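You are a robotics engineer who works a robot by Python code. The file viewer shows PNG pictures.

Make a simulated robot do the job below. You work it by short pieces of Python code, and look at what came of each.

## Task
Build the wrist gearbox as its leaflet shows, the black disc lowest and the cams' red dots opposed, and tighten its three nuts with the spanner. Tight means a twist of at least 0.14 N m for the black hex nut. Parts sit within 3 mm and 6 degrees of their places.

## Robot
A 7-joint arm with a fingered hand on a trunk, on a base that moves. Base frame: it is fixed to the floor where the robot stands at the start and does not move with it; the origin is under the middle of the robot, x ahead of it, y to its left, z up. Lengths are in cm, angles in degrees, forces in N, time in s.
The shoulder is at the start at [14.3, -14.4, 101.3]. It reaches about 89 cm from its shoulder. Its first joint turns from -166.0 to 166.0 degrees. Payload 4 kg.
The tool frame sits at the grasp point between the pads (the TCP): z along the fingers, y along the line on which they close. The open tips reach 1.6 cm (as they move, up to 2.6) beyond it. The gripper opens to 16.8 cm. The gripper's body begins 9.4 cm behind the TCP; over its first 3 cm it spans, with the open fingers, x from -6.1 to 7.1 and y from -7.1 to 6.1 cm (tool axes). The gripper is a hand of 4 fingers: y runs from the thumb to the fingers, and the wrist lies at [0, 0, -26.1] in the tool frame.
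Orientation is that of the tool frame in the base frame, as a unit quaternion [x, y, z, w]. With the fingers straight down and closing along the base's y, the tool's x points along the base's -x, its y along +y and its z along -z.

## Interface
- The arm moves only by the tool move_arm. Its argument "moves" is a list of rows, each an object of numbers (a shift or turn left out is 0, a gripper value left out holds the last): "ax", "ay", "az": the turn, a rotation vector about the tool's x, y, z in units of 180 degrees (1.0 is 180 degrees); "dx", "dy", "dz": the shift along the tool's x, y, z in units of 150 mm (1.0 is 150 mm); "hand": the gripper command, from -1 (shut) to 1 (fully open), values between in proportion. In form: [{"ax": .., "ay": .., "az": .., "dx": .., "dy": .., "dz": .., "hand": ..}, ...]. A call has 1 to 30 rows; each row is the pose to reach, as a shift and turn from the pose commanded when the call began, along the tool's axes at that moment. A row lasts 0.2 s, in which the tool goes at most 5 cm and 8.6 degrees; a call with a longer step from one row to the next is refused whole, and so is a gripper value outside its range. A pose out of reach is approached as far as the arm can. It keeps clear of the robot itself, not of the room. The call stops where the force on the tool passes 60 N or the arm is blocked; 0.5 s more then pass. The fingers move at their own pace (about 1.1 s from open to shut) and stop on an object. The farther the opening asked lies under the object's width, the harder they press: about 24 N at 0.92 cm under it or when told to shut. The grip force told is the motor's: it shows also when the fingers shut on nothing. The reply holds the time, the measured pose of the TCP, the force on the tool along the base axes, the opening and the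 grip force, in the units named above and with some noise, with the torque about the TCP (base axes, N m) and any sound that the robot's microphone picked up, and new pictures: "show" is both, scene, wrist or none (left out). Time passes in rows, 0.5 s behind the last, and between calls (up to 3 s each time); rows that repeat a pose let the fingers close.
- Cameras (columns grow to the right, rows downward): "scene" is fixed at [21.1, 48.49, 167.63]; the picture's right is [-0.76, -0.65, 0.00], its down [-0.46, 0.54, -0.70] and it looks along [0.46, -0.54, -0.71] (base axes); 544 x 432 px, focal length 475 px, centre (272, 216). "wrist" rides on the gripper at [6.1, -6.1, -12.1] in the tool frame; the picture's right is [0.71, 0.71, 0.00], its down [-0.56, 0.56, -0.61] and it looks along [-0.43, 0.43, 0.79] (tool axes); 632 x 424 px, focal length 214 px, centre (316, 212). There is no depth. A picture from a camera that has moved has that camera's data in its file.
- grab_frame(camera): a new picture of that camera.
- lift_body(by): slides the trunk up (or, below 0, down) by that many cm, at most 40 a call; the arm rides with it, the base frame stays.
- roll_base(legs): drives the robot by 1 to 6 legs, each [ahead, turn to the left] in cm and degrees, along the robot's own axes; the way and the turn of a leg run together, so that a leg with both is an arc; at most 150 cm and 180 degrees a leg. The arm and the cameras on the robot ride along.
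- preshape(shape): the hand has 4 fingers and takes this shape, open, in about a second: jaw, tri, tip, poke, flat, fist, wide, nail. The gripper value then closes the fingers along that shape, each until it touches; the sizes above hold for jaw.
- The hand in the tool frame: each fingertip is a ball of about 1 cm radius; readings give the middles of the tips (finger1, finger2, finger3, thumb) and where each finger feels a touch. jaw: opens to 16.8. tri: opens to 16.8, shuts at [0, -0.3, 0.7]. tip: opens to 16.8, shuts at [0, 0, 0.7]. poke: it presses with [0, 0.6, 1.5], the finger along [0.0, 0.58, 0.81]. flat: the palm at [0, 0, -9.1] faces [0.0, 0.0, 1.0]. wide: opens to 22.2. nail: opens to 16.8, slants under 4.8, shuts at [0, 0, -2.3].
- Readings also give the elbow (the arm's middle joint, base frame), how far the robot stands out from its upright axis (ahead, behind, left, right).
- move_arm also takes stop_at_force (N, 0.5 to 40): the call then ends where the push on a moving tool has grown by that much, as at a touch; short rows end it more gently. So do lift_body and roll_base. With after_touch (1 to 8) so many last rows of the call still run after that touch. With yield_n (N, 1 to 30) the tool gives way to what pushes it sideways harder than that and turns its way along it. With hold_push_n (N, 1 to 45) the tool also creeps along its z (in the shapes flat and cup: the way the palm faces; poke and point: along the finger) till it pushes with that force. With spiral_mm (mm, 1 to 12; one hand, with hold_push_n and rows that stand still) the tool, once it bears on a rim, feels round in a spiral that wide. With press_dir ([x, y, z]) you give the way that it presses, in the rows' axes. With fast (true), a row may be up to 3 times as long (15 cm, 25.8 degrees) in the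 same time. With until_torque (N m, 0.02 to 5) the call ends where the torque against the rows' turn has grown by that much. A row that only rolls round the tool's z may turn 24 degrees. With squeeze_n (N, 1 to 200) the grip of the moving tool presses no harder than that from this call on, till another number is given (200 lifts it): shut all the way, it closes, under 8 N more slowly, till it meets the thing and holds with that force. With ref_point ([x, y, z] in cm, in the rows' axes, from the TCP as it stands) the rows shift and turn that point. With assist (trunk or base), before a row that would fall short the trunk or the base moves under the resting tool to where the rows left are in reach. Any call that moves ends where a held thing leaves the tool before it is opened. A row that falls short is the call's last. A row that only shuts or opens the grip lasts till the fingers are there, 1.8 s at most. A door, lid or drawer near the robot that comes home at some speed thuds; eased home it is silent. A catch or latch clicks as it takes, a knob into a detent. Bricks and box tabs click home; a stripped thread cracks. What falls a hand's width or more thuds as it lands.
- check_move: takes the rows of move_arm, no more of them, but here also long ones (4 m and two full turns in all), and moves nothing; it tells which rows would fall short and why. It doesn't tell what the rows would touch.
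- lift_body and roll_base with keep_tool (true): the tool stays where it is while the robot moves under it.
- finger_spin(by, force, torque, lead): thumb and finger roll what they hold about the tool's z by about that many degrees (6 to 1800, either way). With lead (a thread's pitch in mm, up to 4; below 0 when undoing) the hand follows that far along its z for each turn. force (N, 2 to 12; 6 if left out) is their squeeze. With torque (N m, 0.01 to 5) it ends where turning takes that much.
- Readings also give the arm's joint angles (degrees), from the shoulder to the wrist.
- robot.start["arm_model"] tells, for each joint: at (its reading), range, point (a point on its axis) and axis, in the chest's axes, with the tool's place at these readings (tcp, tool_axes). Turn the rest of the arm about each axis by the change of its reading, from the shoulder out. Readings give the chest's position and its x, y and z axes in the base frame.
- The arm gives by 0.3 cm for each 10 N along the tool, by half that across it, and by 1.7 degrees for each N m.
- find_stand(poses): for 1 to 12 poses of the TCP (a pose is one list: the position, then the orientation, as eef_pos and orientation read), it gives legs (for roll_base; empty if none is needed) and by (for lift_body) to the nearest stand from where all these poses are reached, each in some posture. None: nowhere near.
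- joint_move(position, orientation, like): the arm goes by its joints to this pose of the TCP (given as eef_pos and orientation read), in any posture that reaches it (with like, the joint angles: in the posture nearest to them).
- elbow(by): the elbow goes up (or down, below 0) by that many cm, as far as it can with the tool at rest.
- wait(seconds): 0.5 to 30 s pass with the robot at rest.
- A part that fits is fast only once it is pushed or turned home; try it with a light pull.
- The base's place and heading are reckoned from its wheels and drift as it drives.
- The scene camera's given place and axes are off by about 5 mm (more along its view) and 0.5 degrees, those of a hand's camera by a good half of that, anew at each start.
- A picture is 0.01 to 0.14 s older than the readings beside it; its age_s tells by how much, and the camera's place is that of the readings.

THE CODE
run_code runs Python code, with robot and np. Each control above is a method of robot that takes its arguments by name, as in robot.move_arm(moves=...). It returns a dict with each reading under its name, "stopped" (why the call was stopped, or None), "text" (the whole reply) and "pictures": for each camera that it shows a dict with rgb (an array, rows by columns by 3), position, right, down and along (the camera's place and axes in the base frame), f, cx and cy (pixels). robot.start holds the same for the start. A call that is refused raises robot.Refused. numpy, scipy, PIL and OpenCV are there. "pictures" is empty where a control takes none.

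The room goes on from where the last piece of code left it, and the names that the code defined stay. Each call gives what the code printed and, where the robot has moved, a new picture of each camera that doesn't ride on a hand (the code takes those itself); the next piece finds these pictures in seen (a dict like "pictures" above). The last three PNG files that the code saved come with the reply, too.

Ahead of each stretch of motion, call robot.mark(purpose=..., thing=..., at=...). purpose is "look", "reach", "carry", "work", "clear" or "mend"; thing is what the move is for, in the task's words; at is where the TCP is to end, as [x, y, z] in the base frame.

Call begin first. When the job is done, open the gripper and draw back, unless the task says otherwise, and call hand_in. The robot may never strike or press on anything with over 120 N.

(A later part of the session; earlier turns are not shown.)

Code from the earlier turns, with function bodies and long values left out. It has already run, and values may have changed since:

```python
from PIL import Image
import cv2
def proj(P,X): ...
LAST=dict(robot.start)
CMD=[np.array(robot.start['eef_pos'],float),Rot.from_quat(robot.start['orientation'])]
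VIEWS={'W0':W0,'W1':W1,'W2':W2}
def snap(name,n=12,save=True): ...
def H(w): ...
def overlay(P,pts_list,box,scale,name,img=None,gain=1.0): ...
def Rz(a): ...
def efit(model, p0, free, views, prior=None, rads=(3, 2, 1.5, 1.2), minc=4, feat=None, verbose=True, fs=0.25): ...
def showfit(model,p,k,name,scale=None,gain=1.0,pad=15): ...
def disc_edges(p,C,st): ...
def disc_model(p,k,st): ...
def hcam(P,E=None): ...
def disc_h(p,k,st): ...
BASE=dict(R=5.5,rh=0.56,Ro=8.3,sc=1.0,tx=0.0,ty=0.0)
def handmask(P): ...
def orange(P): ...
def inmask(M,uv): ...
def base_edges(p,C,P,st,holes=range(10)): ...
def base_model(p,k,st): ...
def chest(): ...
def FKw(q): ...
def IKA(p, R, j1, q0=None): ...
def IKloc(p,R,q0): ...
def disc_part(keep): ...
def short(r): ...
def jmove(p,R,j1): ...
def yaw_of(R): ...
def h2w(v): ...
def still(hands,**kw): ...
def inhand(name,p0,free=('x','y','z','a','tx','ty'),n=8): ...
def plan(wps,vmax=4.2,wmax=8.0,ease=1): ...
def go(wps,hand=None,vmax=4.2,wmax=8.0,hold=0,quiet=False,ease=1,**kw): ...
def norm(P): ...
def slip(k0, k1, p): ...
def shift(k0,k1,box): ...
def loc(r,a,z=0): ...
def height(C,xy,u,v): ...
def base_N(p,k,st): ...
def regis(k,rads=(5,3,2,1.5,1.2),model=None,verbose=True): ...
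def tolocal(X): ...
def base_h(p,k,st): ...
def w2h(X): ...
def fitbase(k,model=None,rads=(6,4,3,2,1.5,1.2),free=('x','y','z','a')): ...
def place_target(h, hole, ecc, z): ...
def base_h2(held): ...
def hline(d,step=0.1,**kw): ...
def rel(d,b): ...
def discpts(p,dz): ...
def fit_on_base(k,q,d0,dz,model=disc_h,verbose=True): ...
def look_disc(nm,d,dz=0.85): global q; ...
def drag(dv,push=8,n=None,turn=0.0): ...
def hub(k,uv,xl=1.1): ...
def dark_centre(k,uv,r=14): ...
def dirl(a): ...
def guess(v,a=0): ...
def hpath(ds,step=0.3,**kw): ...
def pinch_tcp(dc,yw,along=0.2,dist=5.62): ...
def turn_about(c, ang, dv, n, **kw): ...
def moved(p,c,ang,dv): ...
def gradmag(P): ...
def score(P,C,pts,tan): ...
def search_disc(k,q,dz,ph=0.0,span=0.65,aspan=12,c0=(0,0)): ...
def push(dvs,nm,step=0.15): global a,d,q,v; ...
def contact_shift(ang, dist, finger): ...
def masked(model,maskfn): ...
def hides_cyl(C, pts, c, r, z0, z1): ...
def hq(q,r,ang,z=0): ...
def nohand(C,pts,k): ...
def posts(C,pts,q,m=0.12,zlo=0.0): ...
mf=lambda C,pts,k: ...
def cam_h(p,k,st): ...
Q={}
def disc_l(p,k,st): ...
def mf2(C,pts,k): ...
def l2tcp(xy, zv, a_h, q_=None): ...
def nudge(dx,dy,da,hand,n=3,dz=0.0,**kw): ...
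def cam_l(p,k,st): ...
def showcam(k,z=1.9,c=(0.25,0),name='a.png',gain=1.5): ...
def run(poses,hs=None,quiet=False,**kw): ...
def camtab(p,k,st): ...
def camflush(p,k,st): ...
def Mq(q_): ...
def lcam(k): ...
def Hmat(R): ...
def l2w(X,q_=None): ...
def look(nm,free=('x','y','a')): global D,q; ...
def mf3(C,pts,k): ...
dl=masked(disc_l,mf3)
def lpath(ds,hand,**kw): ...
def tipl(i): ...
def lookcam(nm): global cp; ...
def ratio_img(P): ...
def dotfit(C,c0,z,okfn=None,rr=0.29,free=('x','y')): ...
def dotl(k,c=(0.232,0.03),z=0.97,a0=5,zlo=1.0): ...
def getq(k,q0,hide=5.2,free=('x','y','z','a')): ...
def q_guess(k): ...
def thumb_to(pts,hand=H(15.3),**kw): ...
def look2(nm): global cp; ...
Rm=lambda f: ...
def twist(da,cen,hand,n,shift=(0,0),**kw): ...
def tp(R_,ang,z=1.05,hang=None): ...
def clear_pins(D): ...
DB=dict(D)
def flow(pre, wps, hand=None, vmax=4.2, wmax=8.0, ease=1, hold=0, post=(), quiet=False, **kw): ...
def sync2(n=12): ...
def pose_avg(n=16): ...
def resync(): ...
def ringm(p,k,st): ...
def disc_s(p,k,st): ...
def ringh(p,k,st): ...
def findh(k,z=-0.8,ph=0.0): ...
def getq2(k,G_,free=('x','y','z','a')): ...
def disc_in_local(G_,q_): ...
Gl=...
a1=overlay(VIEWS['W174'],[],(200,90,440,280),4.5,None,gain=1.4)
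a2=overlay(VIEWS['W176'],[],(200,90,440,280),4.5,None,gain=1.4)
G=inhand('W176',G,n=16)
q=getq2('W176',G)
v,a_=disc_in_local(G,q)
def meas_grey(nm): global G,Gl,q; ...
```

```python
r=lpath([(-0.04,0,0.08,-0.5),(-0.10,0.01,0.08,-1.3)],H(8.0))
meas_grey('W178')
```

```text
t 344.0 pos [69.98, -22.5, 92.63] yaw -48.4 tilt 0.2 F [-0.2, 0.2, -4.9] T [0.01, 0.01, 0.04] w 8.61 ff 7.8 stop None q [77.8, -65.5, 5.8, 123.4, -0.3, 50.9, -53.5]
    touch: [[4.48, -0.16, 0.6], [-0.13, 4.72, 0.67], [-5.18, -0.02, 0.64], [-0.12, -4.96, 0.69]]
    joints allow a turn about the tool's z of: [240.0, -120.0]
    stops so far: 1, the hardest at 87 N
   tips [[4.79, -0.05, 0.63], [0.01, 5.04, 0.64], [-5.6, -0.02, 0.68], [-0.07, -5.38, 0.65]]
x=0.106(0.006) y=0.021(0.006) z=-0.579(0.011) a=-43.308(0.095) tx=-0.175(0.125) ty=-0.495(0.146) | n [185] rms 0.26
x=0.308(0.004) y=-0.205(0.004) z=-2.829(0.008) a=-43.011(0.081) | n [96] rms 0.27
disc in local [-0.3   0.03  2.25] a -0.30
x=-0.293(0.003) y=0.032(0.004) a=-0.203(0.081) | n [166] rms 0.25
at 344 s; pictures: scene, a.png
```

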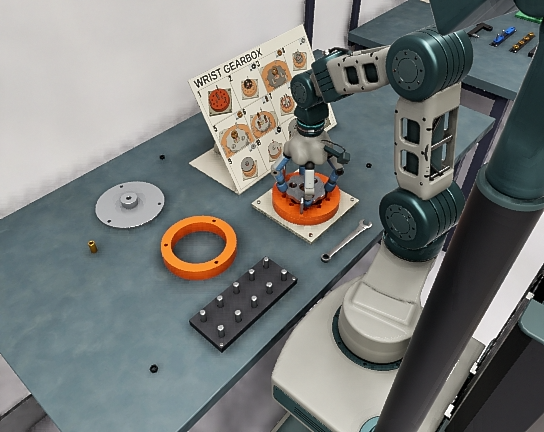

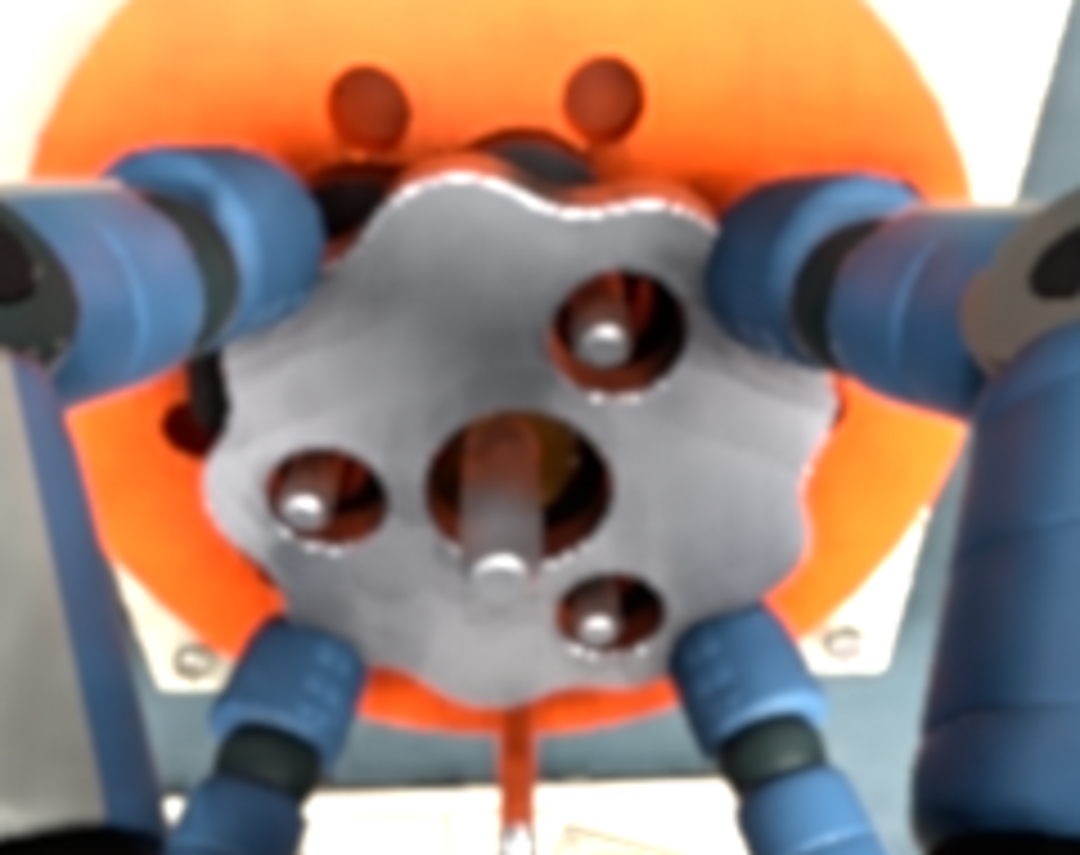

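```python
r=lpath([(0.015,-0.01,-0.2,0),(0.03,-0.02,-0.42,0.1),(0.03,-0.02,-0.45,0.1)],H(8.0))
meas_grey('W179')
```

```text
t 345.0 pos [70.01, -22.34, 92.7] yaw -48.2 tilt 0.1 F [0.3, 1.7, 10.3] T [0.03, 0.06, 0.09] w 8.47 ff 7.7 stop None q [77.7, -65.5, 5.8, 123.3, -0.2, 50.9, -53.7]
    touch: [[4.21, 0.06, 0.74], [-0.22, 4.64, 0.71], [-5.49, 0.05, 0.68], [-0.09, -4.97, 0.88]]
    joints allow a turn about the tool's z of: [240.0, -120.0]
    stops so far: 1, the hardest at 87 N
   tips [[4.53, 0.07, 0.55], [0.05, 4.9, 0.52], [-5.94, 0.02, 0.65], [-0.03, -5.21, 0.61]]
x=0.403(0.006) y=-0.016(0.006) z=-0.761(0.012) a=-42.189(0.098) tx=-0.429(0.128) ty=-0.528(0.144) | n [185] rms 0.26
x=0.313(0.004) y=-0.255(0.004) z=-2.913(0.008) a=-43.326(0.087) | n [98] rms 0.27
disc in local [-0.09  0.23  2.15] a 1.14
x=-0.086(0.003) y=0.238(0.004) a=1.373(0.083) | n [166] rms 0.25
at 345 s; pictures: scene, a.png
```

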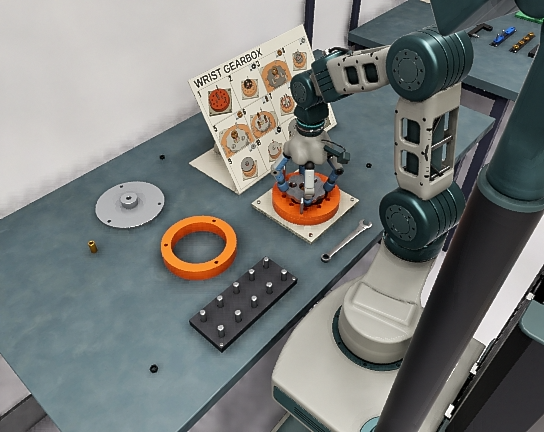

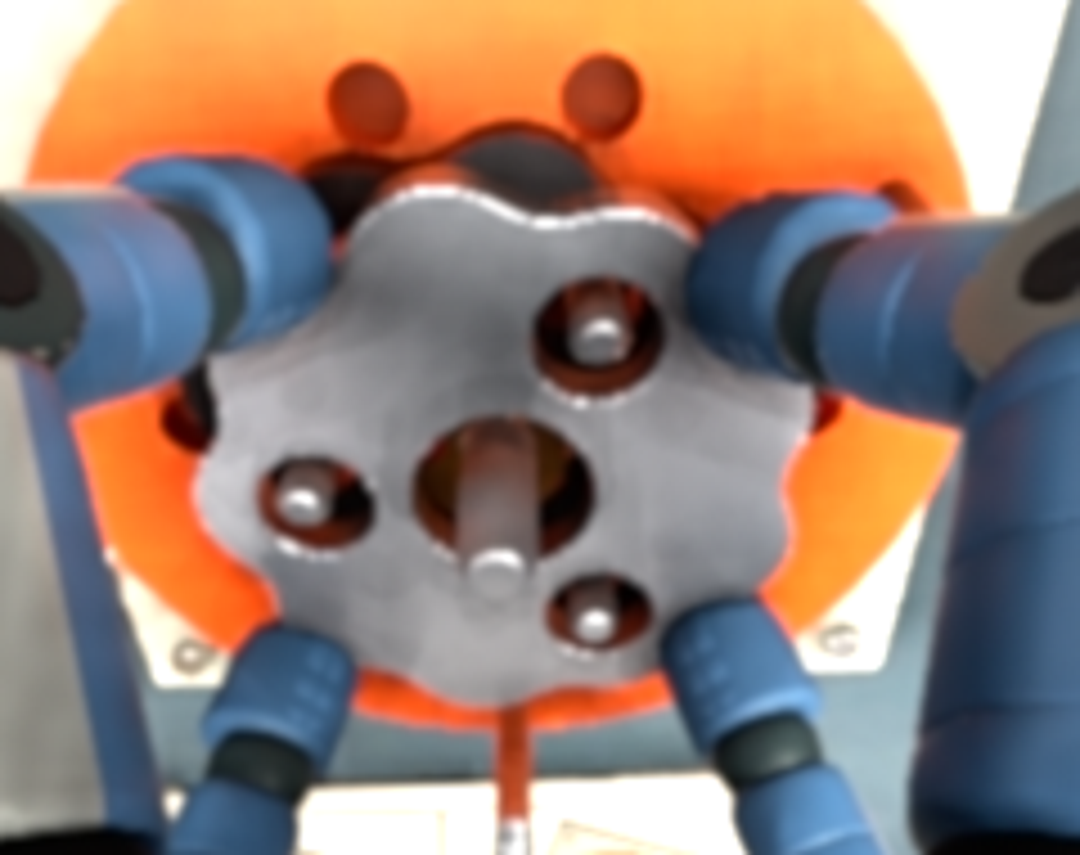

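```python
robot.mark(purpose='mend',thing='grey disc',at=[69.8,-22.2,92.75])
r=lpath([(0,0,0.3,0),(-0.03,-0.04,0.58,-0.2),(-0.15,-0.2,0.6,-1.1)],H(8.0))
meas_grey('W180')
```

```text
t 345.9 pos [69.92, -22.55, 93.65] yaw -48.4 tilt 0.3 F [-1.3, -2.6, 7.7] T [-0.28, 0.11, 0.0] w 6.81 ff 8.0 stop stopped in row 3: the force on the tool passed its limit at 84 N (the readings are from after the stop); the commanded pose is now the measured one q [77.6, -65.4, 4.6, 122.8, 0.0, 52.3, -53.7]
    touch: [-, [0.36, 3.88, 1.58], [-4.04, -0.2, 1.63], [-0.35, -4.5, 1.57]]
    joints allow a turn about the tool's z of: [240.0, -120.0]
    stops so far: 2, the hardest at 87 N
    stopped in row 3: the force on the tool passed its limit at 84 N (the readings are from after the stop); the commanded pose is now the measured one
   tips [[3.61, 0.02, 0.4], [-0.01, 3.81, 0.54], [-3.97, 0.03, 0.5], [0.05, -4.33, 0.48]]
x=0.353(0.008) y=0.044(0.008) z=-0.842(0.019) a=-43.276(0.150) tx=-0.725(0.250) ty=-2.453(0.241) | n [97] rms 0.36
x=0.196(0.004) y=-0.226(0.004) z=-3.833(0.010) a=-43.327(0.075) | n [90] rms 0.23
disc in local [-0.08  0.29  2.99] a 0.05
x=-0.126(0.006) y=0.270(0.005) a=1.264(0.136) | n [69] rms 0.34
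at 346 s; hardest force stop 84 N; pictures: scene, a.png
```

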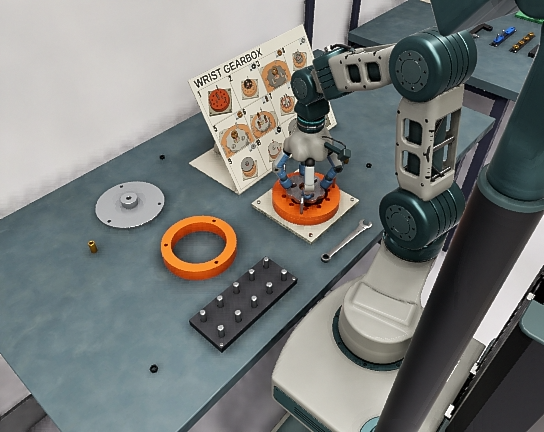

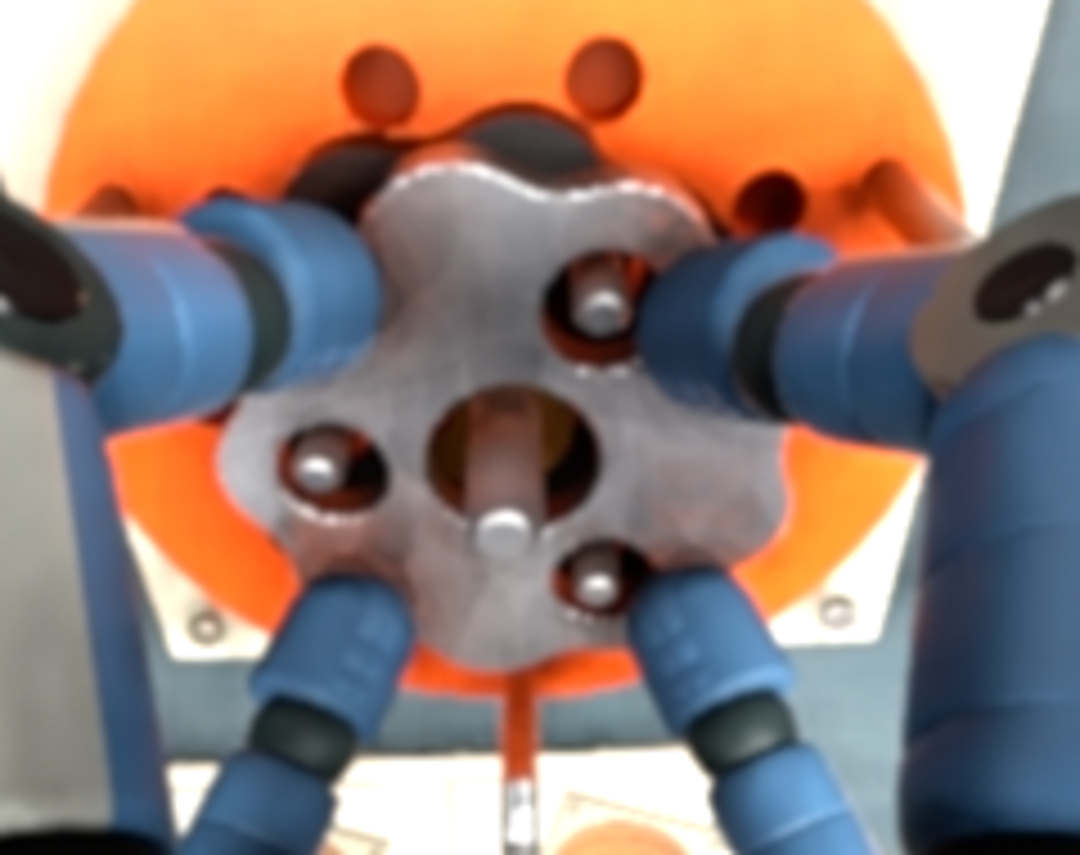

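```python
resync(); p0,R0=CMD[0].copy(),CMD[1]
robot.mark(purpose='clear',thing='grey disc',at=[float(p0[0]),float(p0[1]),float(p0[2]+0.4)])
r=run([(p0+[0,0,h],R0) for h in (0.25,0.4,0.4)],[H(11.4)]*3,squeeze_n=200)
resync()
snap('W181',n=16); q=getq('W181',q_guess('W181'))
Gl=efit(dl,dict(Gl,x=-0.09,y=0.25,z=2.05,a=1.2,z0=1.08),['x','y','z','a'],['W181'],minc=2,rads=(3,2,1.5,1.2))
Gl=efit(dl,dict(Gl,z0=Gl['z']-0.97),['x','y','z','a','tx','ty'],['W181'],minc=2,rads=(2,1.5,1.2))
showfit(dl,Gl,'W181','a.png',gain=1.3,pad=30)
```

```text
t 347.0 pos [70.11, -22.44, 93.6] yaw -48.2 tilt 0.4 F [0.0, -0.7, 0.3] T [-0.03, -0.01, 0.03] w 11.6 ff 0.1 stop None q [77.6, -65.2, 4.7, 122.7, -0.5, 52.5, -53.7]
    joints allow a turn about the tool's z of: [240.0, -120.0]
    stops so far: 2, the hardest at 87 N
   tips [[6.97, -0.02, 0.57], [-0.05, 6.74, 0.61], [-6.8, -0.06, 0.57], [0.02, -6.75, 0.68]]
W181 cam in tool [  6.38  -6.06 -11.96] by cmd [  6.24  -6.08 -12.03] tips [[6.97, -0.02, 0.57], [-0.05, 6.74, 0.61], [-6.8, -0.06, 0.57], [0.02, -6.75, 0.68]]
x=0.243(0.004) y=-0.251(0.004) z=-3.724(0.008) a=-43.362(0.071) | n [121] rms 0.26
x=-0.286(0.003) y=0.301(0.007) z=2.227(0.009) a=1.330(0.080) | n [186] rms 0.25
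x=-0.292(0.004) y=0.351(0.007) z=2.154(0.011) a=1.240(0.091) tx=0.559(0.125) ty=-0.271(0.137) | n [186] rms 0.24
at 347 s; pictures: scene, wrist.png, a.png
```

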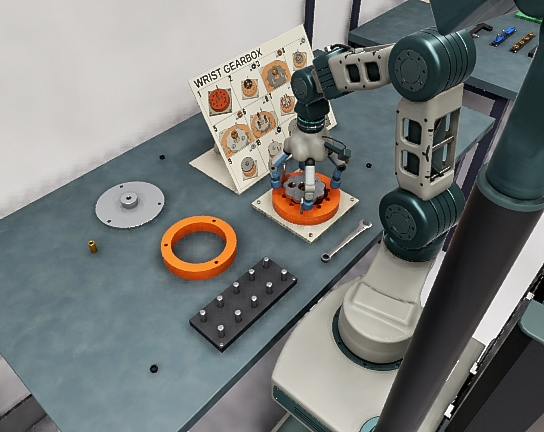

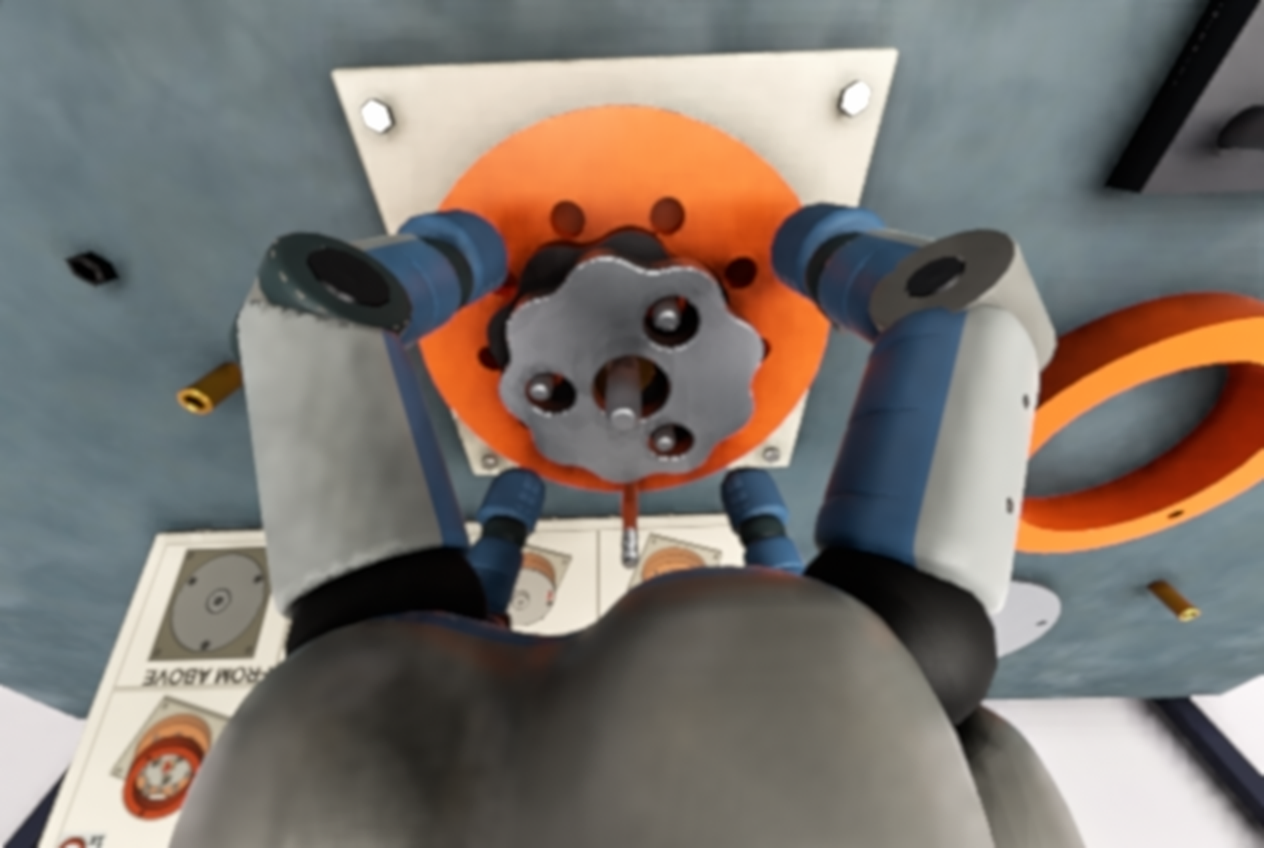

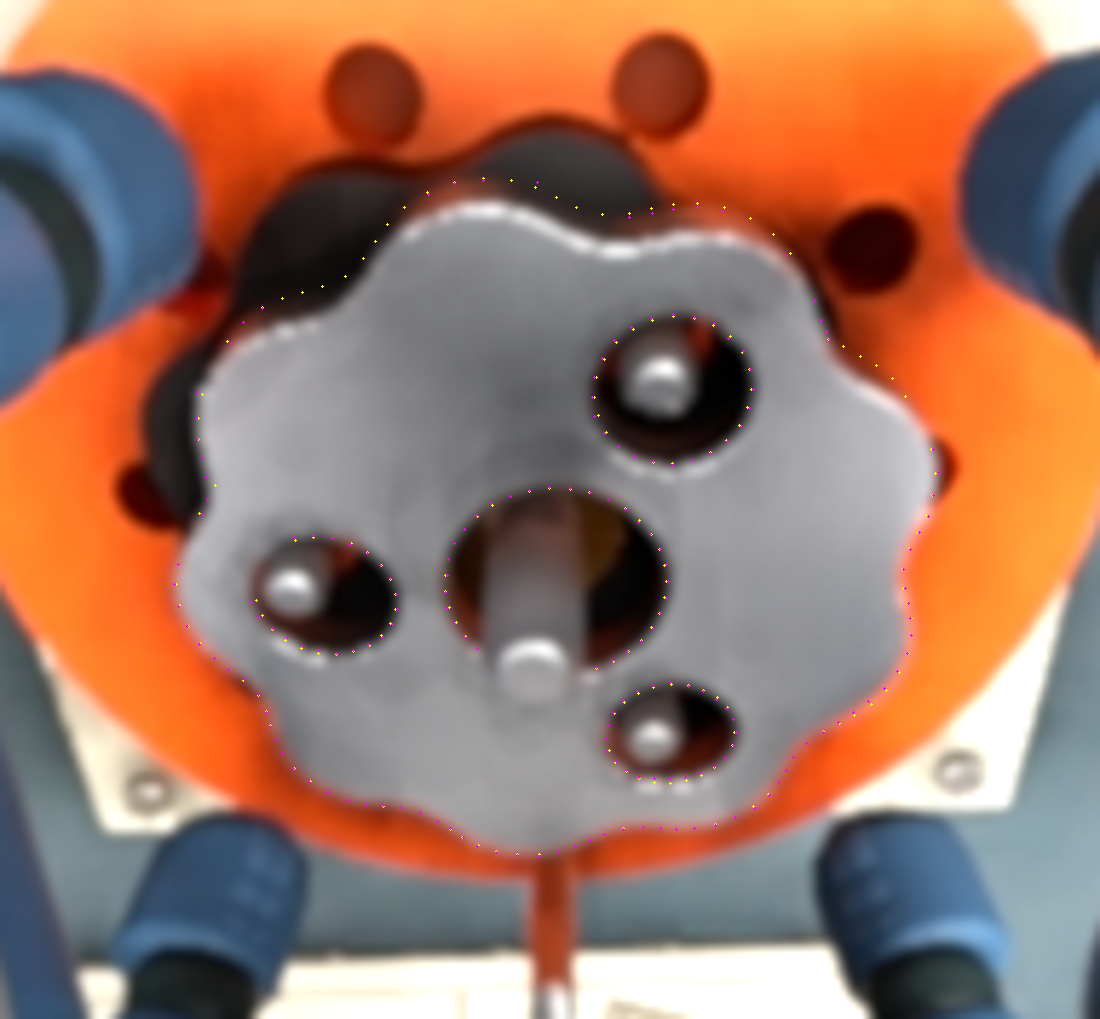

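```python
def tcpl(): return Mq(q).T@(-np.array([q['x'],q['y'],q['z']]))
def look_grey(nm,z=2.15,show=False):
    global q,Gl
    snap(nm,n=16,save=show); q=getq(nm,q_guess(nm))
    Gl=efit(dl,dict(Gl,z=z,z0=z-0.97,tx=0,ty=0),['x','y','a'],[nm],minc=2,rads=(3,2,1.5,1.2)); print('tcp',tcpl().round(2))
c=tcpl(); print(c)
W=[(-0.2,0.07,3.6),(-0.14,0.09,3.2),(-0.14,0.05,2.75),(-0.08,-0.12,2.68),(-0.02,-0.3,2.68),(0.0,-0.47,2.68)]
rot=[0,0,0,0,0,-0.7]
robot.mark(purpose='mend',thing='grey disc',at=[float(x) for x in l2w(W[-1])])
r=lpath([(w[0]-c[0],w[1]-c[1],w[2]-c[2],a_) for w,a_ in zip(W,rot)],H(10.4))
look_grey('W182',show=True)
```

```text
[-0.33 -0.    3.73]
t 348.6 pos [69.64, -22.75, 92.5] yaw -48.7 tilt 0.2 F [0.9, 0.2, 0.2] T [-0.01, -0.03, -0.01] w 10.55 ff 0.0 stop None q [78.1, -65.1, 5.4, 124.2, -0.5, 50.2, -53.8]
    touch: [-, [-0.47, 5.47, 0.7], [-5.33, 0.13, 0.67], -]
    joints allow a turn about the tool's z of: [240.0, -120.0]
    stops so far: 2, the hardest at 87 N
   tips [[6.19, 0.12, 0.69], [-0.02, 6.32, 0.73], [-6.18, -0.01, 0.65], [0.04, -6.21, 0.73]]
W182 cam in tool [  6.09  -6.1  -12.04] by cmd [  5.92  -6.09 -12.08] tips [[6.19, 0.12, 0.69], [-0.02, 6.32, 0.73], [-6.18, -0.01, 0.65], [0.04, -6.21, 0.73]]
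x=0.301(0.005) y=0.257(0.005) z=-2.638(0.009) a=-42.679(0.078) | n [100] rms 0.31
x=-0.277(0.003) y=0.296(0.004) a=1.048(0.082) | n [167] rms 0.26
tcp [-0.04 -0.4   2.64]
at 349 s; pictures: scene, wrist.png
```

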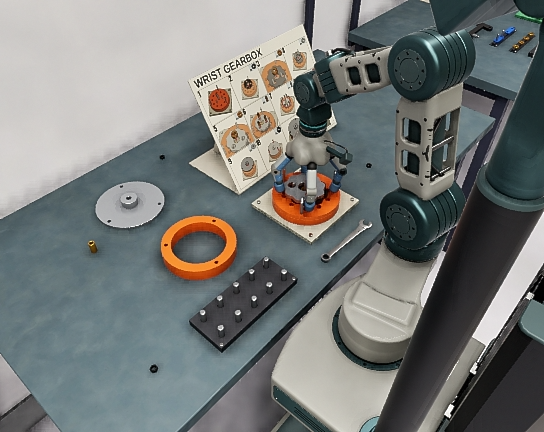

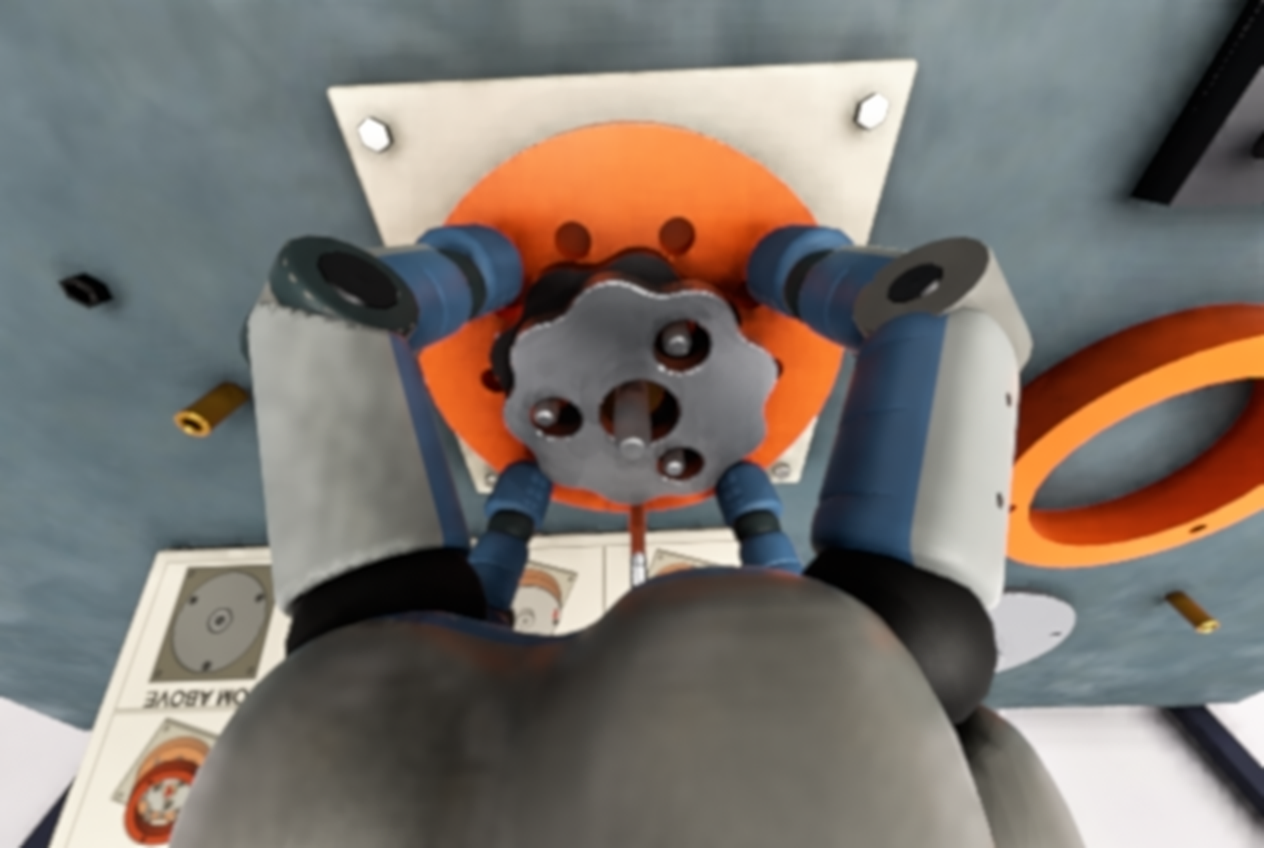

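```python
r=lpath([(0.01,-0.11,0,-0.4),(0.02,-0.22,0,-0.8)],H(10.4))
look_grey('W183')
```

```text
t 349.4 pos [69.37, -22.83, 92.48] yaw -49.5 tilt 0.4 F [0.6, -1.1, -0.5] T [0.0, 0.01, 0.01] w 10.49 ff 0.0 stop None q [78.3, -65.1, 5.1, 124.6, -0.5, 50.1, -53.0]
    touch: [-, [-0.34, 5.62, 0.71], [-5.44, 0.33, 0.72], -]
    joints allow a turn about the tool's z of: [240.0, -120.0]
    stops so far: 2, the hardest at 87 N
   tips [[6.19, 0.12, 0.69], [0.08, 6.15, 0.77], [-6.18, -0.01, 0.65], [0.04, -6.21, 0.73]]
W183 cam in tool [  6.24  -6.02 -12.03] by cmd [  6.07  -6.11 -12.03] tips [[6.19, 0.12, 0.69], [0.08, 6.15, 0.77], [-6.18, -0.01, 0.65], [0.04, -6.21, 0.73]]
x=0.445(0.006) y=0.407(0.007) z=-2.586(0.010) a=-42.081(0.077) | n [102] rms 0.32
x=-0.286(0.004) y=0.265(0.004) a=1.223(0.084) | n [167] rms 0.29
tcp [-0.05 -0.61  2.58]
at 349 s; pictures: scene
```

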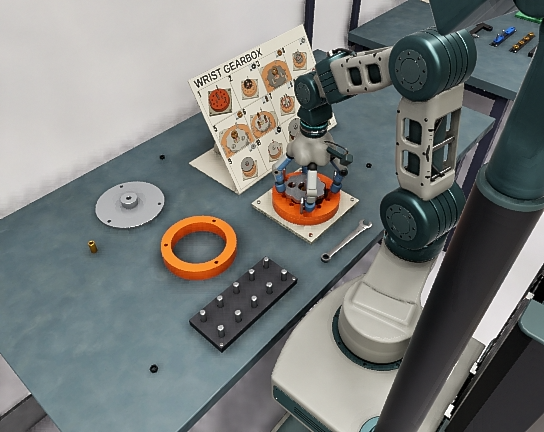

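```python
r=lpath([(0.01,-0.1,0,-0.25),(0.02,-0.2,0,-0.5)],H(10.4))
look_grey('W184')
```

```text
t 350.3 pos [69.1, -22.83, 92.59] yaw -50.1 tilt 0.5 F [0.4, 0.3, -0.1] T [-0.02, 0.03, 0.01] w 10.46 ff 0.0 stop None q [78.5, -65.2, 4.6, 125.0, -0.5, 50.2, -52.7]
    touch: [-, [-0.16, 5.63, 0.66], [-5.64, 0.33, 0.71], -]
    joints allow a turn about the tool's z of: [240.0, -120.0]
    stops so far: 2, the hardest at 87 N
   tips [[6.19, 0.12, 0.69], [0.08, 6.15, 0.77], [-6.18, -0.01, 0.65], [0.04, -6.21, 0.73]]
W184 cam in tool [  6.24  -5.92 -12.05] by cmd [  6.12  -6.08 -12.15] tips [[6.19, 0.12, 0.69], [0.08, 6.15, 0.77], [-6.18, -0.01, 0.65], [0.04, -6.21, 0.73]]
x=0.546(0.006) y=0.599(0.007) z=-2.682(0.009) a=-41.712(0.075) | n [96] rms 0.29
x=-0.259(0.004) y=0.327(0.005) a=0.587(0.091) | n [161] rms 0.31
tcp [ 0.01 -0.82  2.68]
at 350 s; pictures: scene
```

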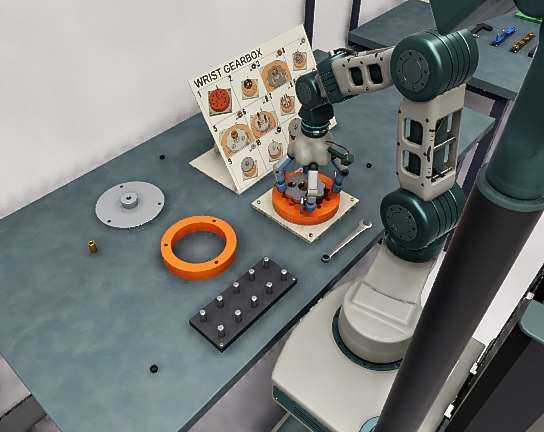

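```python
print({k:(round(v['z'],2),round(v['a'],1)) for k,v in Q.items()})
Q0=dict(BASE,x=0,y=0,z=0,a=0)
def plate_pts(p,n=22):
    h=p['hs']; t=np.linspace(-h+0.6,h-0.6,n); P_=[];T_=[];N_=[]
    for a_ in (0,90,180,270):
        M=Rz(a_+p['pa']); P_.append(np.stack([np.full(n,h),t,np.full(n,p['pz'])],1)@M.T+[p['px'],p['py'],0]); T_.append(np.tile(M@[0,1,0],(n,1))); N_.append(np.tile(M@[1,0,0],(n,1)))
    return np.vstack(P_),np.vstack(T_),np.vstack(N_)
PL=dict(hs=9.7,pz=-2.87,px=0,py=0,pa=0,pt=1.0)
k='W181'; C=lcam(k); pts,_,_=plate_pts(PL); pb=pts-[0,0,1.0]
overlay(C,[proj(C,pts),proj(C,pb)],(140,0,480,260),3.5,'a.png')
```

```text
{'W75': (np.float64(-1.76), np.float64(-61.6)), 'W76': (np.float64(-8.32), np.float64(-61.8)), 'W86': (np.float64(-7.24), np.float64(8.1)), 'W87': (np.float64(-5.48), np.float64(8.6)), 'W88': (np.float64(-3.65), np.float64(8.5)), 'W89': (np.float64(-1.96), np.float64(27.5)), 'W90': (np.float64(-1.86), np.float64(27.4)), 'W91': (np.float64(-2.03), np.float64(30.4)), 'W92': (np.float64(-2.07), np.float64(32.3)), 'W93': (np.float64(-2.0), np.float64(32.3)), 'W94': (np.float64(-2.15), np.float64(32.3)), 'W95': (np.float64(-3.32), np.float64(32.3)), 'W96': (np.float64(-4.62), np.float64(-0.1)), 'W97': (np.float64(-3.59), np.float64(0.1)), 'W98': (np.float64(-3.68), np.float64(0.1)), 'W99': (np.float64(-3.71), np.float64(0.0)), 'W100': (np.float64(-4.13), np.float64(0.0)), 'W101': (np.float64(-3.6), np.float64(0.1)), 'W102': (np.float64(-3.02), np.float64(0.1)), 'W103': (np.float64(-2.87), np.float64(-6.1)), 'W104': (np.float64(-2.99), np.float64(-6.1)), 'W105': (np.float64(-3.25), np.float64(0.0)), 'W106': (np.float64(-3.01), np.float64(0.0)), 'W107': (np.float64(-2.95), np.float64(-0.0)), 'W108': (np.float64(-3.74), np.float64(-0.0)), 'W109':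 (np.float64(-2.94), np.float64(0.0)), 'W110': (np.float64(-3.02), np.float64(-0.1)), 'W111': (np.float64(-3.14), np.float64(-0.1)), 'W112': (np.float64(-2.99), np.float64(0.0)), 'W113': (np.float64(-3.34), np.float64(0.1)), 'W114': (np.float64(-2.94), np.float64(-0.1)), 'W115': (np.float64(-3.03), np.float64(-0.2)), 'W116': (np.float64(-2.94), np.float64(-0.1)), 'W117': (np.float64(-4.15), np.float64(0.1)), 'W118': (np.float64(-4.07), np.float64(-129.9)), 'W119': (np.float64(-2.91), np.float64(-129.8)), 'W120': (np.float64(-2.88), np.float64(-130.1)), 'W121': (np.float64(-2.88), np.float64(-130.2)), 'W122': (np.float64(-2.94), np.float64(-129.5)), 'W123': (np.float64(-2.85), np.float64(-129.8)), 'W124': (np.float64(-2.87), np.float64(-130.6)), 'W125': (np.float64(-1.66), np.float64(-89.4)), 'W126': (np.float64(-1.63), np.float64(-89.8)), 'W127': (np.float64(-1.77), np.float64(-90.2)), 'W128': (np.float64(-1.8), np.float64(-90.3)), 'W129': (np.float64(-1.78), np.float64(-90.3)), 'W130': (np.float64(-1.86), np.float64(-81.9)), 'W131': (np.float64(-1.93), np.float64(-89.4)), 'W132': (np.float64(-1.72), np.float64(-128.0)), 'W133': (np.float64(-1.67), np.float64(-133.6)), 'W134': (np.float64(-1.77), np.float64(-133.9)), 'W135': (np.float64(-1.72), np.float64(-124.1)), 'W136': (np.float64(-1.68), np.float64(-156.2)), 'W137': (np.float64(-1.74), np.float64(-156.3)), 'W138': (np.float64(-1.67), np.float64(-156.5)), 'W139': (np.float64(-1.76), np.float64(-156.2)), 'W140': (np.float64(-1.73), np.float64(-134.0)), 'W141': (np.float64(-1.75), np.float64(-90.7)), 'W142': (np.float64(-1.64), np.float64(-90.1)), 'W143': (np.float64(-1.66), np.float64(-90.2)), 'W144': (np.float64(-1.78), np.float64(-90.3)), 'W145': (np.float64(-1.7), np.float64(-10.1)), 'W146': (np.float64(-1.64), np.float64(-10.3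)), 'W147': (np.float64(-1.59), np.float64(-10.3)), 'W148': (np.float64(-7.49), np.float64(-10.4)), 'W173': (np.float64(-7.0), np.float64(-45.5)), 'W174': (np.float64(-2.8), np.float64(-44.4)), 'W175': (np.float64(-2.64), np.float64(-45.0)), 'W176': (np.float64(-2.65), np.float64(-44.8)), 'W177': (np.float64(-2.71), np.float64(-44.7)), 'W178': (np.float64(-2.83), np.float64(-43.0)), 'W179': (np.float64(-2.91), np.float64(-43.3)), 'W180': (np.float64(-3.83), np.float64(-43.3)), 'W181': (np.float64(-3.72), np.float64(-43.4)), 'W182': (np.float64(-2.64), np.float64(-42.7)), 'W183': (np.float64(-2.59), np.float64(-42.1)), 'W184': (np.float64(-2.68), np.float64(-41.7))}
at 350 s; pictures: a.png
```

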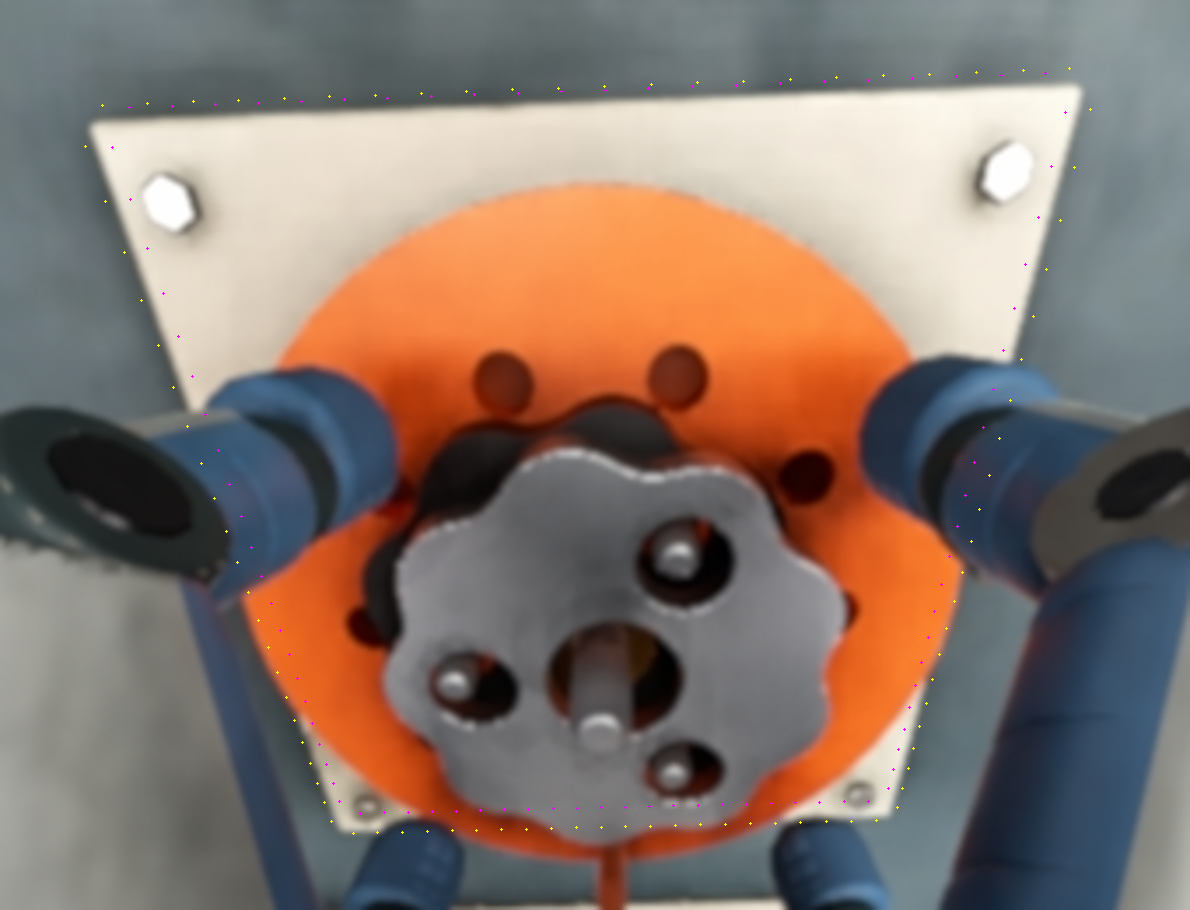

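```python
def cream(P):
    if '_cr' not in P:
        im=cv2.GaussianBlur(np.asarray(P['rgb']).astype(np.float32),(0,0),0.7); r,g,b=im[...,0],im[...,1],im[...,2]
        P['_cr']=(r>150)&(g>0.88*r)&(b>0.72*r)&(r>=b)
        P['_tb']=(g>r*1.04)&(b<1.2*g)&(r<150)
    return P['_cr'],P['_tb']
def plate_ok(C,P,pts,nn):
    cr,tb=cream(P)
    if '_hm' not in P: P['_hm']=handmask(P)
    tt=np.cross([0,0,1.],nn); ok=~inmask(P['_hm'],proj(C,pts))
    for s in (-0.25,0.25): ok&=inmask(cr,proj(C,pts-0.45*nn+s*tt))&inmask(tb,proj(C,pts+0.6*nn+s*tt))
    return ok
def plate_l(p,k,st):
    C=lcam(k); pts,tan,nn=plate_pts(p)
    ok=plate_ok(C,VIEWS[k],pts,nn) if st is None else st
    return C,pts,tan,ok,ok
ks=['W76','W86','W87','W96','W100','W117','W118','W148','W181']
for k in ks: Q[k]=efit(base_h2(dict(x=Q[k]['x'],y=Q[k]['y'],z=Q[k]['z']+(2.15 if k=='W181' else 0.9))),Q[k],['x','y','z','a'],[k],rads=(1.5,1.2),verbose=False)
PL=efit(plate_l,dict(PL,hs=9.45),['hs','px','py','pa'],ks,minc=8,rads=(4,3,2,1.5))
PL=efit(plate_l,PL,['hs','px','py','pa','pz'],ks,minc=8,rads=(2,1.5))
for k in ks:
    print(k,end=' '); efit(plate_l,PL,['hs','px','py','pa'],[k],minc=8,rads=(2,1.5))
```

```text
hs=9.495(0.002) px=-0.008(0.003) py=-0.000(0.003) pa=0.091(0.018) | n [49, 42, 38, 39, 41, 35, 27, 38, 41] rms 0.21
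hs=9.486(0.005) px=-0.012(0.003) py=-0.005(0.004) pa=0.094(0.018) pz=-2.845(0.012) | n [49, 42, 38, 41, 41, 35, 27, 38, 41] rms 0.21
W76 hs=9.505(0.007) px=-0.030(0.010) py=0.010(0.008) pa=0.037(0.038) | n [49] rms 0.11
W86 hs=9.482(0.010) px=-0.034(0.011) py=-0.012(0.010) pa=0.166(0.053) | n [42] rms 0.09
W87 hs=9.474(0.010) px=-0.040(0.011) py=-0.014(0.011) pa=0.159(0.054) | n [38] rms 0.10
W96 hs=9.477(0.010) px=-0.022(0.011) py=-0.034(0.010) pa=0.055(0.052) | n [39] rms 0.14
W100 hs=9.464(0.009) px=-0.033(0.010) py=-0.044(0.009) pa=0.064(0.051) | n [41] rms 0.14
W117 hs=9.495(0.010) px=0.026(0.011) py=0.010(0.011) pa=0.074(0.061) | n [33] rms 0.10
W118 hs=9.483(0.007) px=-0.004(0.022) py=0.012(0.008) pa=-0.063(0.069) | n [27] rms 0.11
W148 hs=9.487(0.008) px=-0.002(0.010) py=-0.003(0.008) pa=0.146(0.064) | n [39] rms 0.11
W181 hs=9.479(0.007) px=0.015(0.008) py=0.002(0.008) pa=0.119(0.034) | n [41] rms 0.17
at 350 s; pictures: none, as the robot has not moved
```

```python
PL=dict(hs=9.486,pz=-2.845,px=0,py=0,pa=0.05)
def rim_R(d,X):
    v=X[:,:2]-[d['x'],d['y']]; ang=np.degrees(np.arctan2(v[:,1],v[:,0]))-d['a']-d['ph']
    return np.hypot(v[:,0],v[:,1])-(4.85-0.235*np.cos(np.radians(9*ang)))
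def hid_discs(o,pts,m=0.15,discs=None):
    hit=np.zeros(len(pts),bool); v=pts-o
    for d,zs in (discs or ((DB,(0.05,0.5,1.05)),(Gl,(1.1,1.6,2.15)))):
        for z in zs:
            t=(z-o[2])/v[:,2]; hit|=(rim_R(d,o+v*t[:,None])<m)&(t<1.0)
    return hit
EXTRA=[]   # upright cylinders in local axes that hide things: (x,y,r,z0,z1)
FILLED=set()
def house(p,k,st):
    P=VIEWS[k]; C=hcam(P); holes=[i for i in range(10) if i not in FILLED] if st is None else st[1]
    a_,ta,ok,_=base_edges(p,C,P,None if st is None else True,holes); b_,tb_,nb=plate_pts(PL)
    M=Mq(p); c=np.array([p['x'],p['y'],p['z']]); b_,tb_,nb=b_@M.T+c,tb_@M.T,nb@M.T
    pts=np.vstack([a_,b_]); tan=np.vstack([ta,tb_])
    if st is None:
        ok=np.concatenate([ok,plate_ok(C,P,b_,nb)]); o=M.T@(C['position']-c); pl=(pts-c)@M; Cl=dict(position=o)
        ok&=~hid_discs(o,pl)&~posts(Cl,pl,Q0,m=0.15)
        for x,y,r_,z0,z1 in EXTRA: ok&=~hides_cyl(Cl,pl,(x,y),r_,z0,z1)
        st=(ok,holes)
    return C,pts,tan,st[0],st
def getq(k,q0,tilt=True,verbose=True):
    p=efit(house,dict(q0),['x','y','z','a'],[k],rads=(6,4,3,2),verbose=False)
    Q[k]=efit(house,p,['x','y','z','a']+(['tx','ty'] if tilt else []),[k],rads=(1.5,1.2),prior=dict(tx=(q0['tx'],0.15),ty=(q0['ty'],0.15)) if tilt else None,verbose=verbose); return Q[k]
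print({k:v for k,v in DB.items() if k!='_data'})
for k in ['W181','W182','W183','W184']:
    q=getq(k,q_guess(k)); print('   guess tilt %.2f %.2f'%(q_guess(k)['tx'],q_guess(k)['ty']),'tcp',tcpl().round(2))
    g_=efit(dl,dict(Gl,z=2.15,z0=1.18,tx=0,ty=0),['x','y','a'],[k],minc=2,rads=(3,2,1.5,1.2))
    efit(dl,g_,['x','y','a','z'],[k],minc=2,rads=(1.5,1.2))
showfit(house,q,'W184','a.png')
```

```text
{'e': np.float64(0.24709841365637533), 'rp': 0.5, 'rc': np.float64(3.2310124442981984), 'rh': np.float64(0.9972256606779981), 'rb': np.float64(1.5735795079895045), 'th': 0.8, 'sc': np.float64(0.9572649767577623), 'ph': 0.0, 'tx': 0.0, 'ty': 0.0, 'x': np.float64(0.21262872878065267), 'y': np.float64(0.06050961619392758), 'z': np.float64(0.9675974584324003), 'a': np.float64(-0.9829352724382583), 'ch': np.float64(-0.006216752922279787)}
x=0.241(0.004) y=-0.244(0.004) z=-3.729(0.006) a=-43.389(0.030) tx=-0.423(0.051) ty=-0.241(0.052) | n [162] rms 0.24
   guess tilt -0.36 -0.04 tcp [-0.31  0.    3.73]
x=-0.277(0.003) y=0.366(0.004) a=1.260(0.086) | n [186] rms 0.26
x=-0.277(0.003) y=0.332(0.007) a=1.296(0.082) z=2.195(0.009) | n [185] rms 0.25
x=0.300(0.005) y=0.254(0.005) z=-2.670(0.008) a=-42.893(0.029) tx=-0.281(0.053) ty=-0.332(0.058) | n [137] rms 0.29
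   guess tilt -0.21 -0.09 tcp [-0.03 -0.39  2.67]
x=-0.276(0.003) y=0.328(0.004) a=1.237(0.084) | n [169] rms 0.25
x=-0.277(0.003) y=0.376(0.006) a=1.235(0.085) z=2.089(0.008) | n [173] rms 0.25
x=0.447(0.005) y=0.422(0.005) z=-2.660(0.008) a=-42.061(0.030) tx=-0.348(0.054) ty=-0.268(0.057) | n [139] rms 0.29
   guess tilt -0.36 -0.04 tcp [-0.03 -0.62  2.66]
x=-0.276(0.003) y=0.320(0.004) a=1.153(0.086) | n [175] rms 0.28
x=-0.275(0.003) y=0.371(0.006) a=1.229(0.088) z=2.084(0.008) | n [174] rms 0.26
x=0.552(0.005) y=0.623(0.005) z=-2.752(0.008) a=-41.586(0.031) tx=-0.374(0.057) ty=-0.275(0.061) | n [134] rms 0.28
   guess tilt -0.46 -0.09 tcp [ 0.02 -0.84  2.75]
x=-0.245(0.003) y=0.366(0.004) a=0.401(0.087) | n [167] rms 0.28
x=-0.247(0.004) y=0.435(0.006) a=0.495(0.093) z=2.062(0.008) | n [171] rms 0.26
at 350 s; pictures: a.png
```

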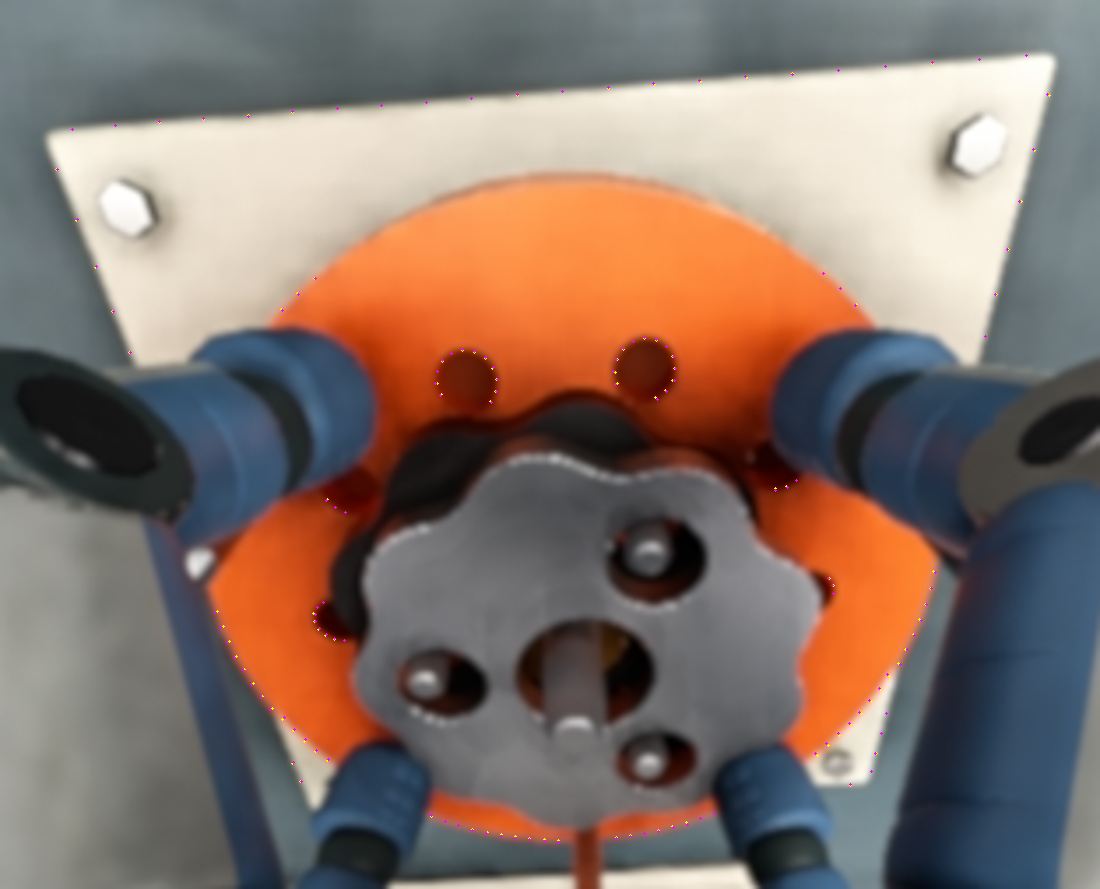

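```python
r=lpath([(0,-0.1,-0.05,0),(0.0,-0.2,-0.1,0),(0.0,-0.2,-0.1,0),(0.0,-0.2,-0.1,0)],H(10.4))
look_grey('W185',z=2.12)
```

```text
t 351.2 pos [69.01, -22.87, 92.42] yaw -50.1 tilt 0.5 F [1.5, 1.1, 0.9] T [-0.02, -0.04, 0.0] w 10.47 ff 0.1 stop None q [78.6, -65.2, 4.6, 125.4, -0.6, 49.8, -52.7]
    mean force: [1.17, 0.57, 0.64]
    touch: [-, [-0.13, 5.71, 0.73], [-5.57, 0.39, 0.66], -]
    joints allow a turn about the tool's z of: [240.0, -120.0]
    stops so far: 2, the hardest at 87 N
   tips [[6.19, 0.12, 0.69], [0.08, 6.15, 0.77], [-6.18, -0.01, 0.65], [0.04, -6.21, 0.73]]
W185 cam in tool [  6.17  -5.93 -12.02] by cmd [  5.94  -6.04 -12.05] tips [[6.19, 0.12, 0.69], [0.08, 6.15, 0.77], [-6.18, -0.01, 0.65], [0.04, -6.21, 0.73]]
x=0.627(0.005) y=0.713(0.005) z=-2.547(0.008) a=-41.554(0.032) tx=-0.398(0.063) ty=-0.367(0.057) | n [132] rms 0.29
x=-0.248(0.003) y=0.373(0.004) a=0.308(0.087) | n [168] rms 0.31
tcp [ 0.03 -0.95  2.55]
at 351 s; pictures: scene
```

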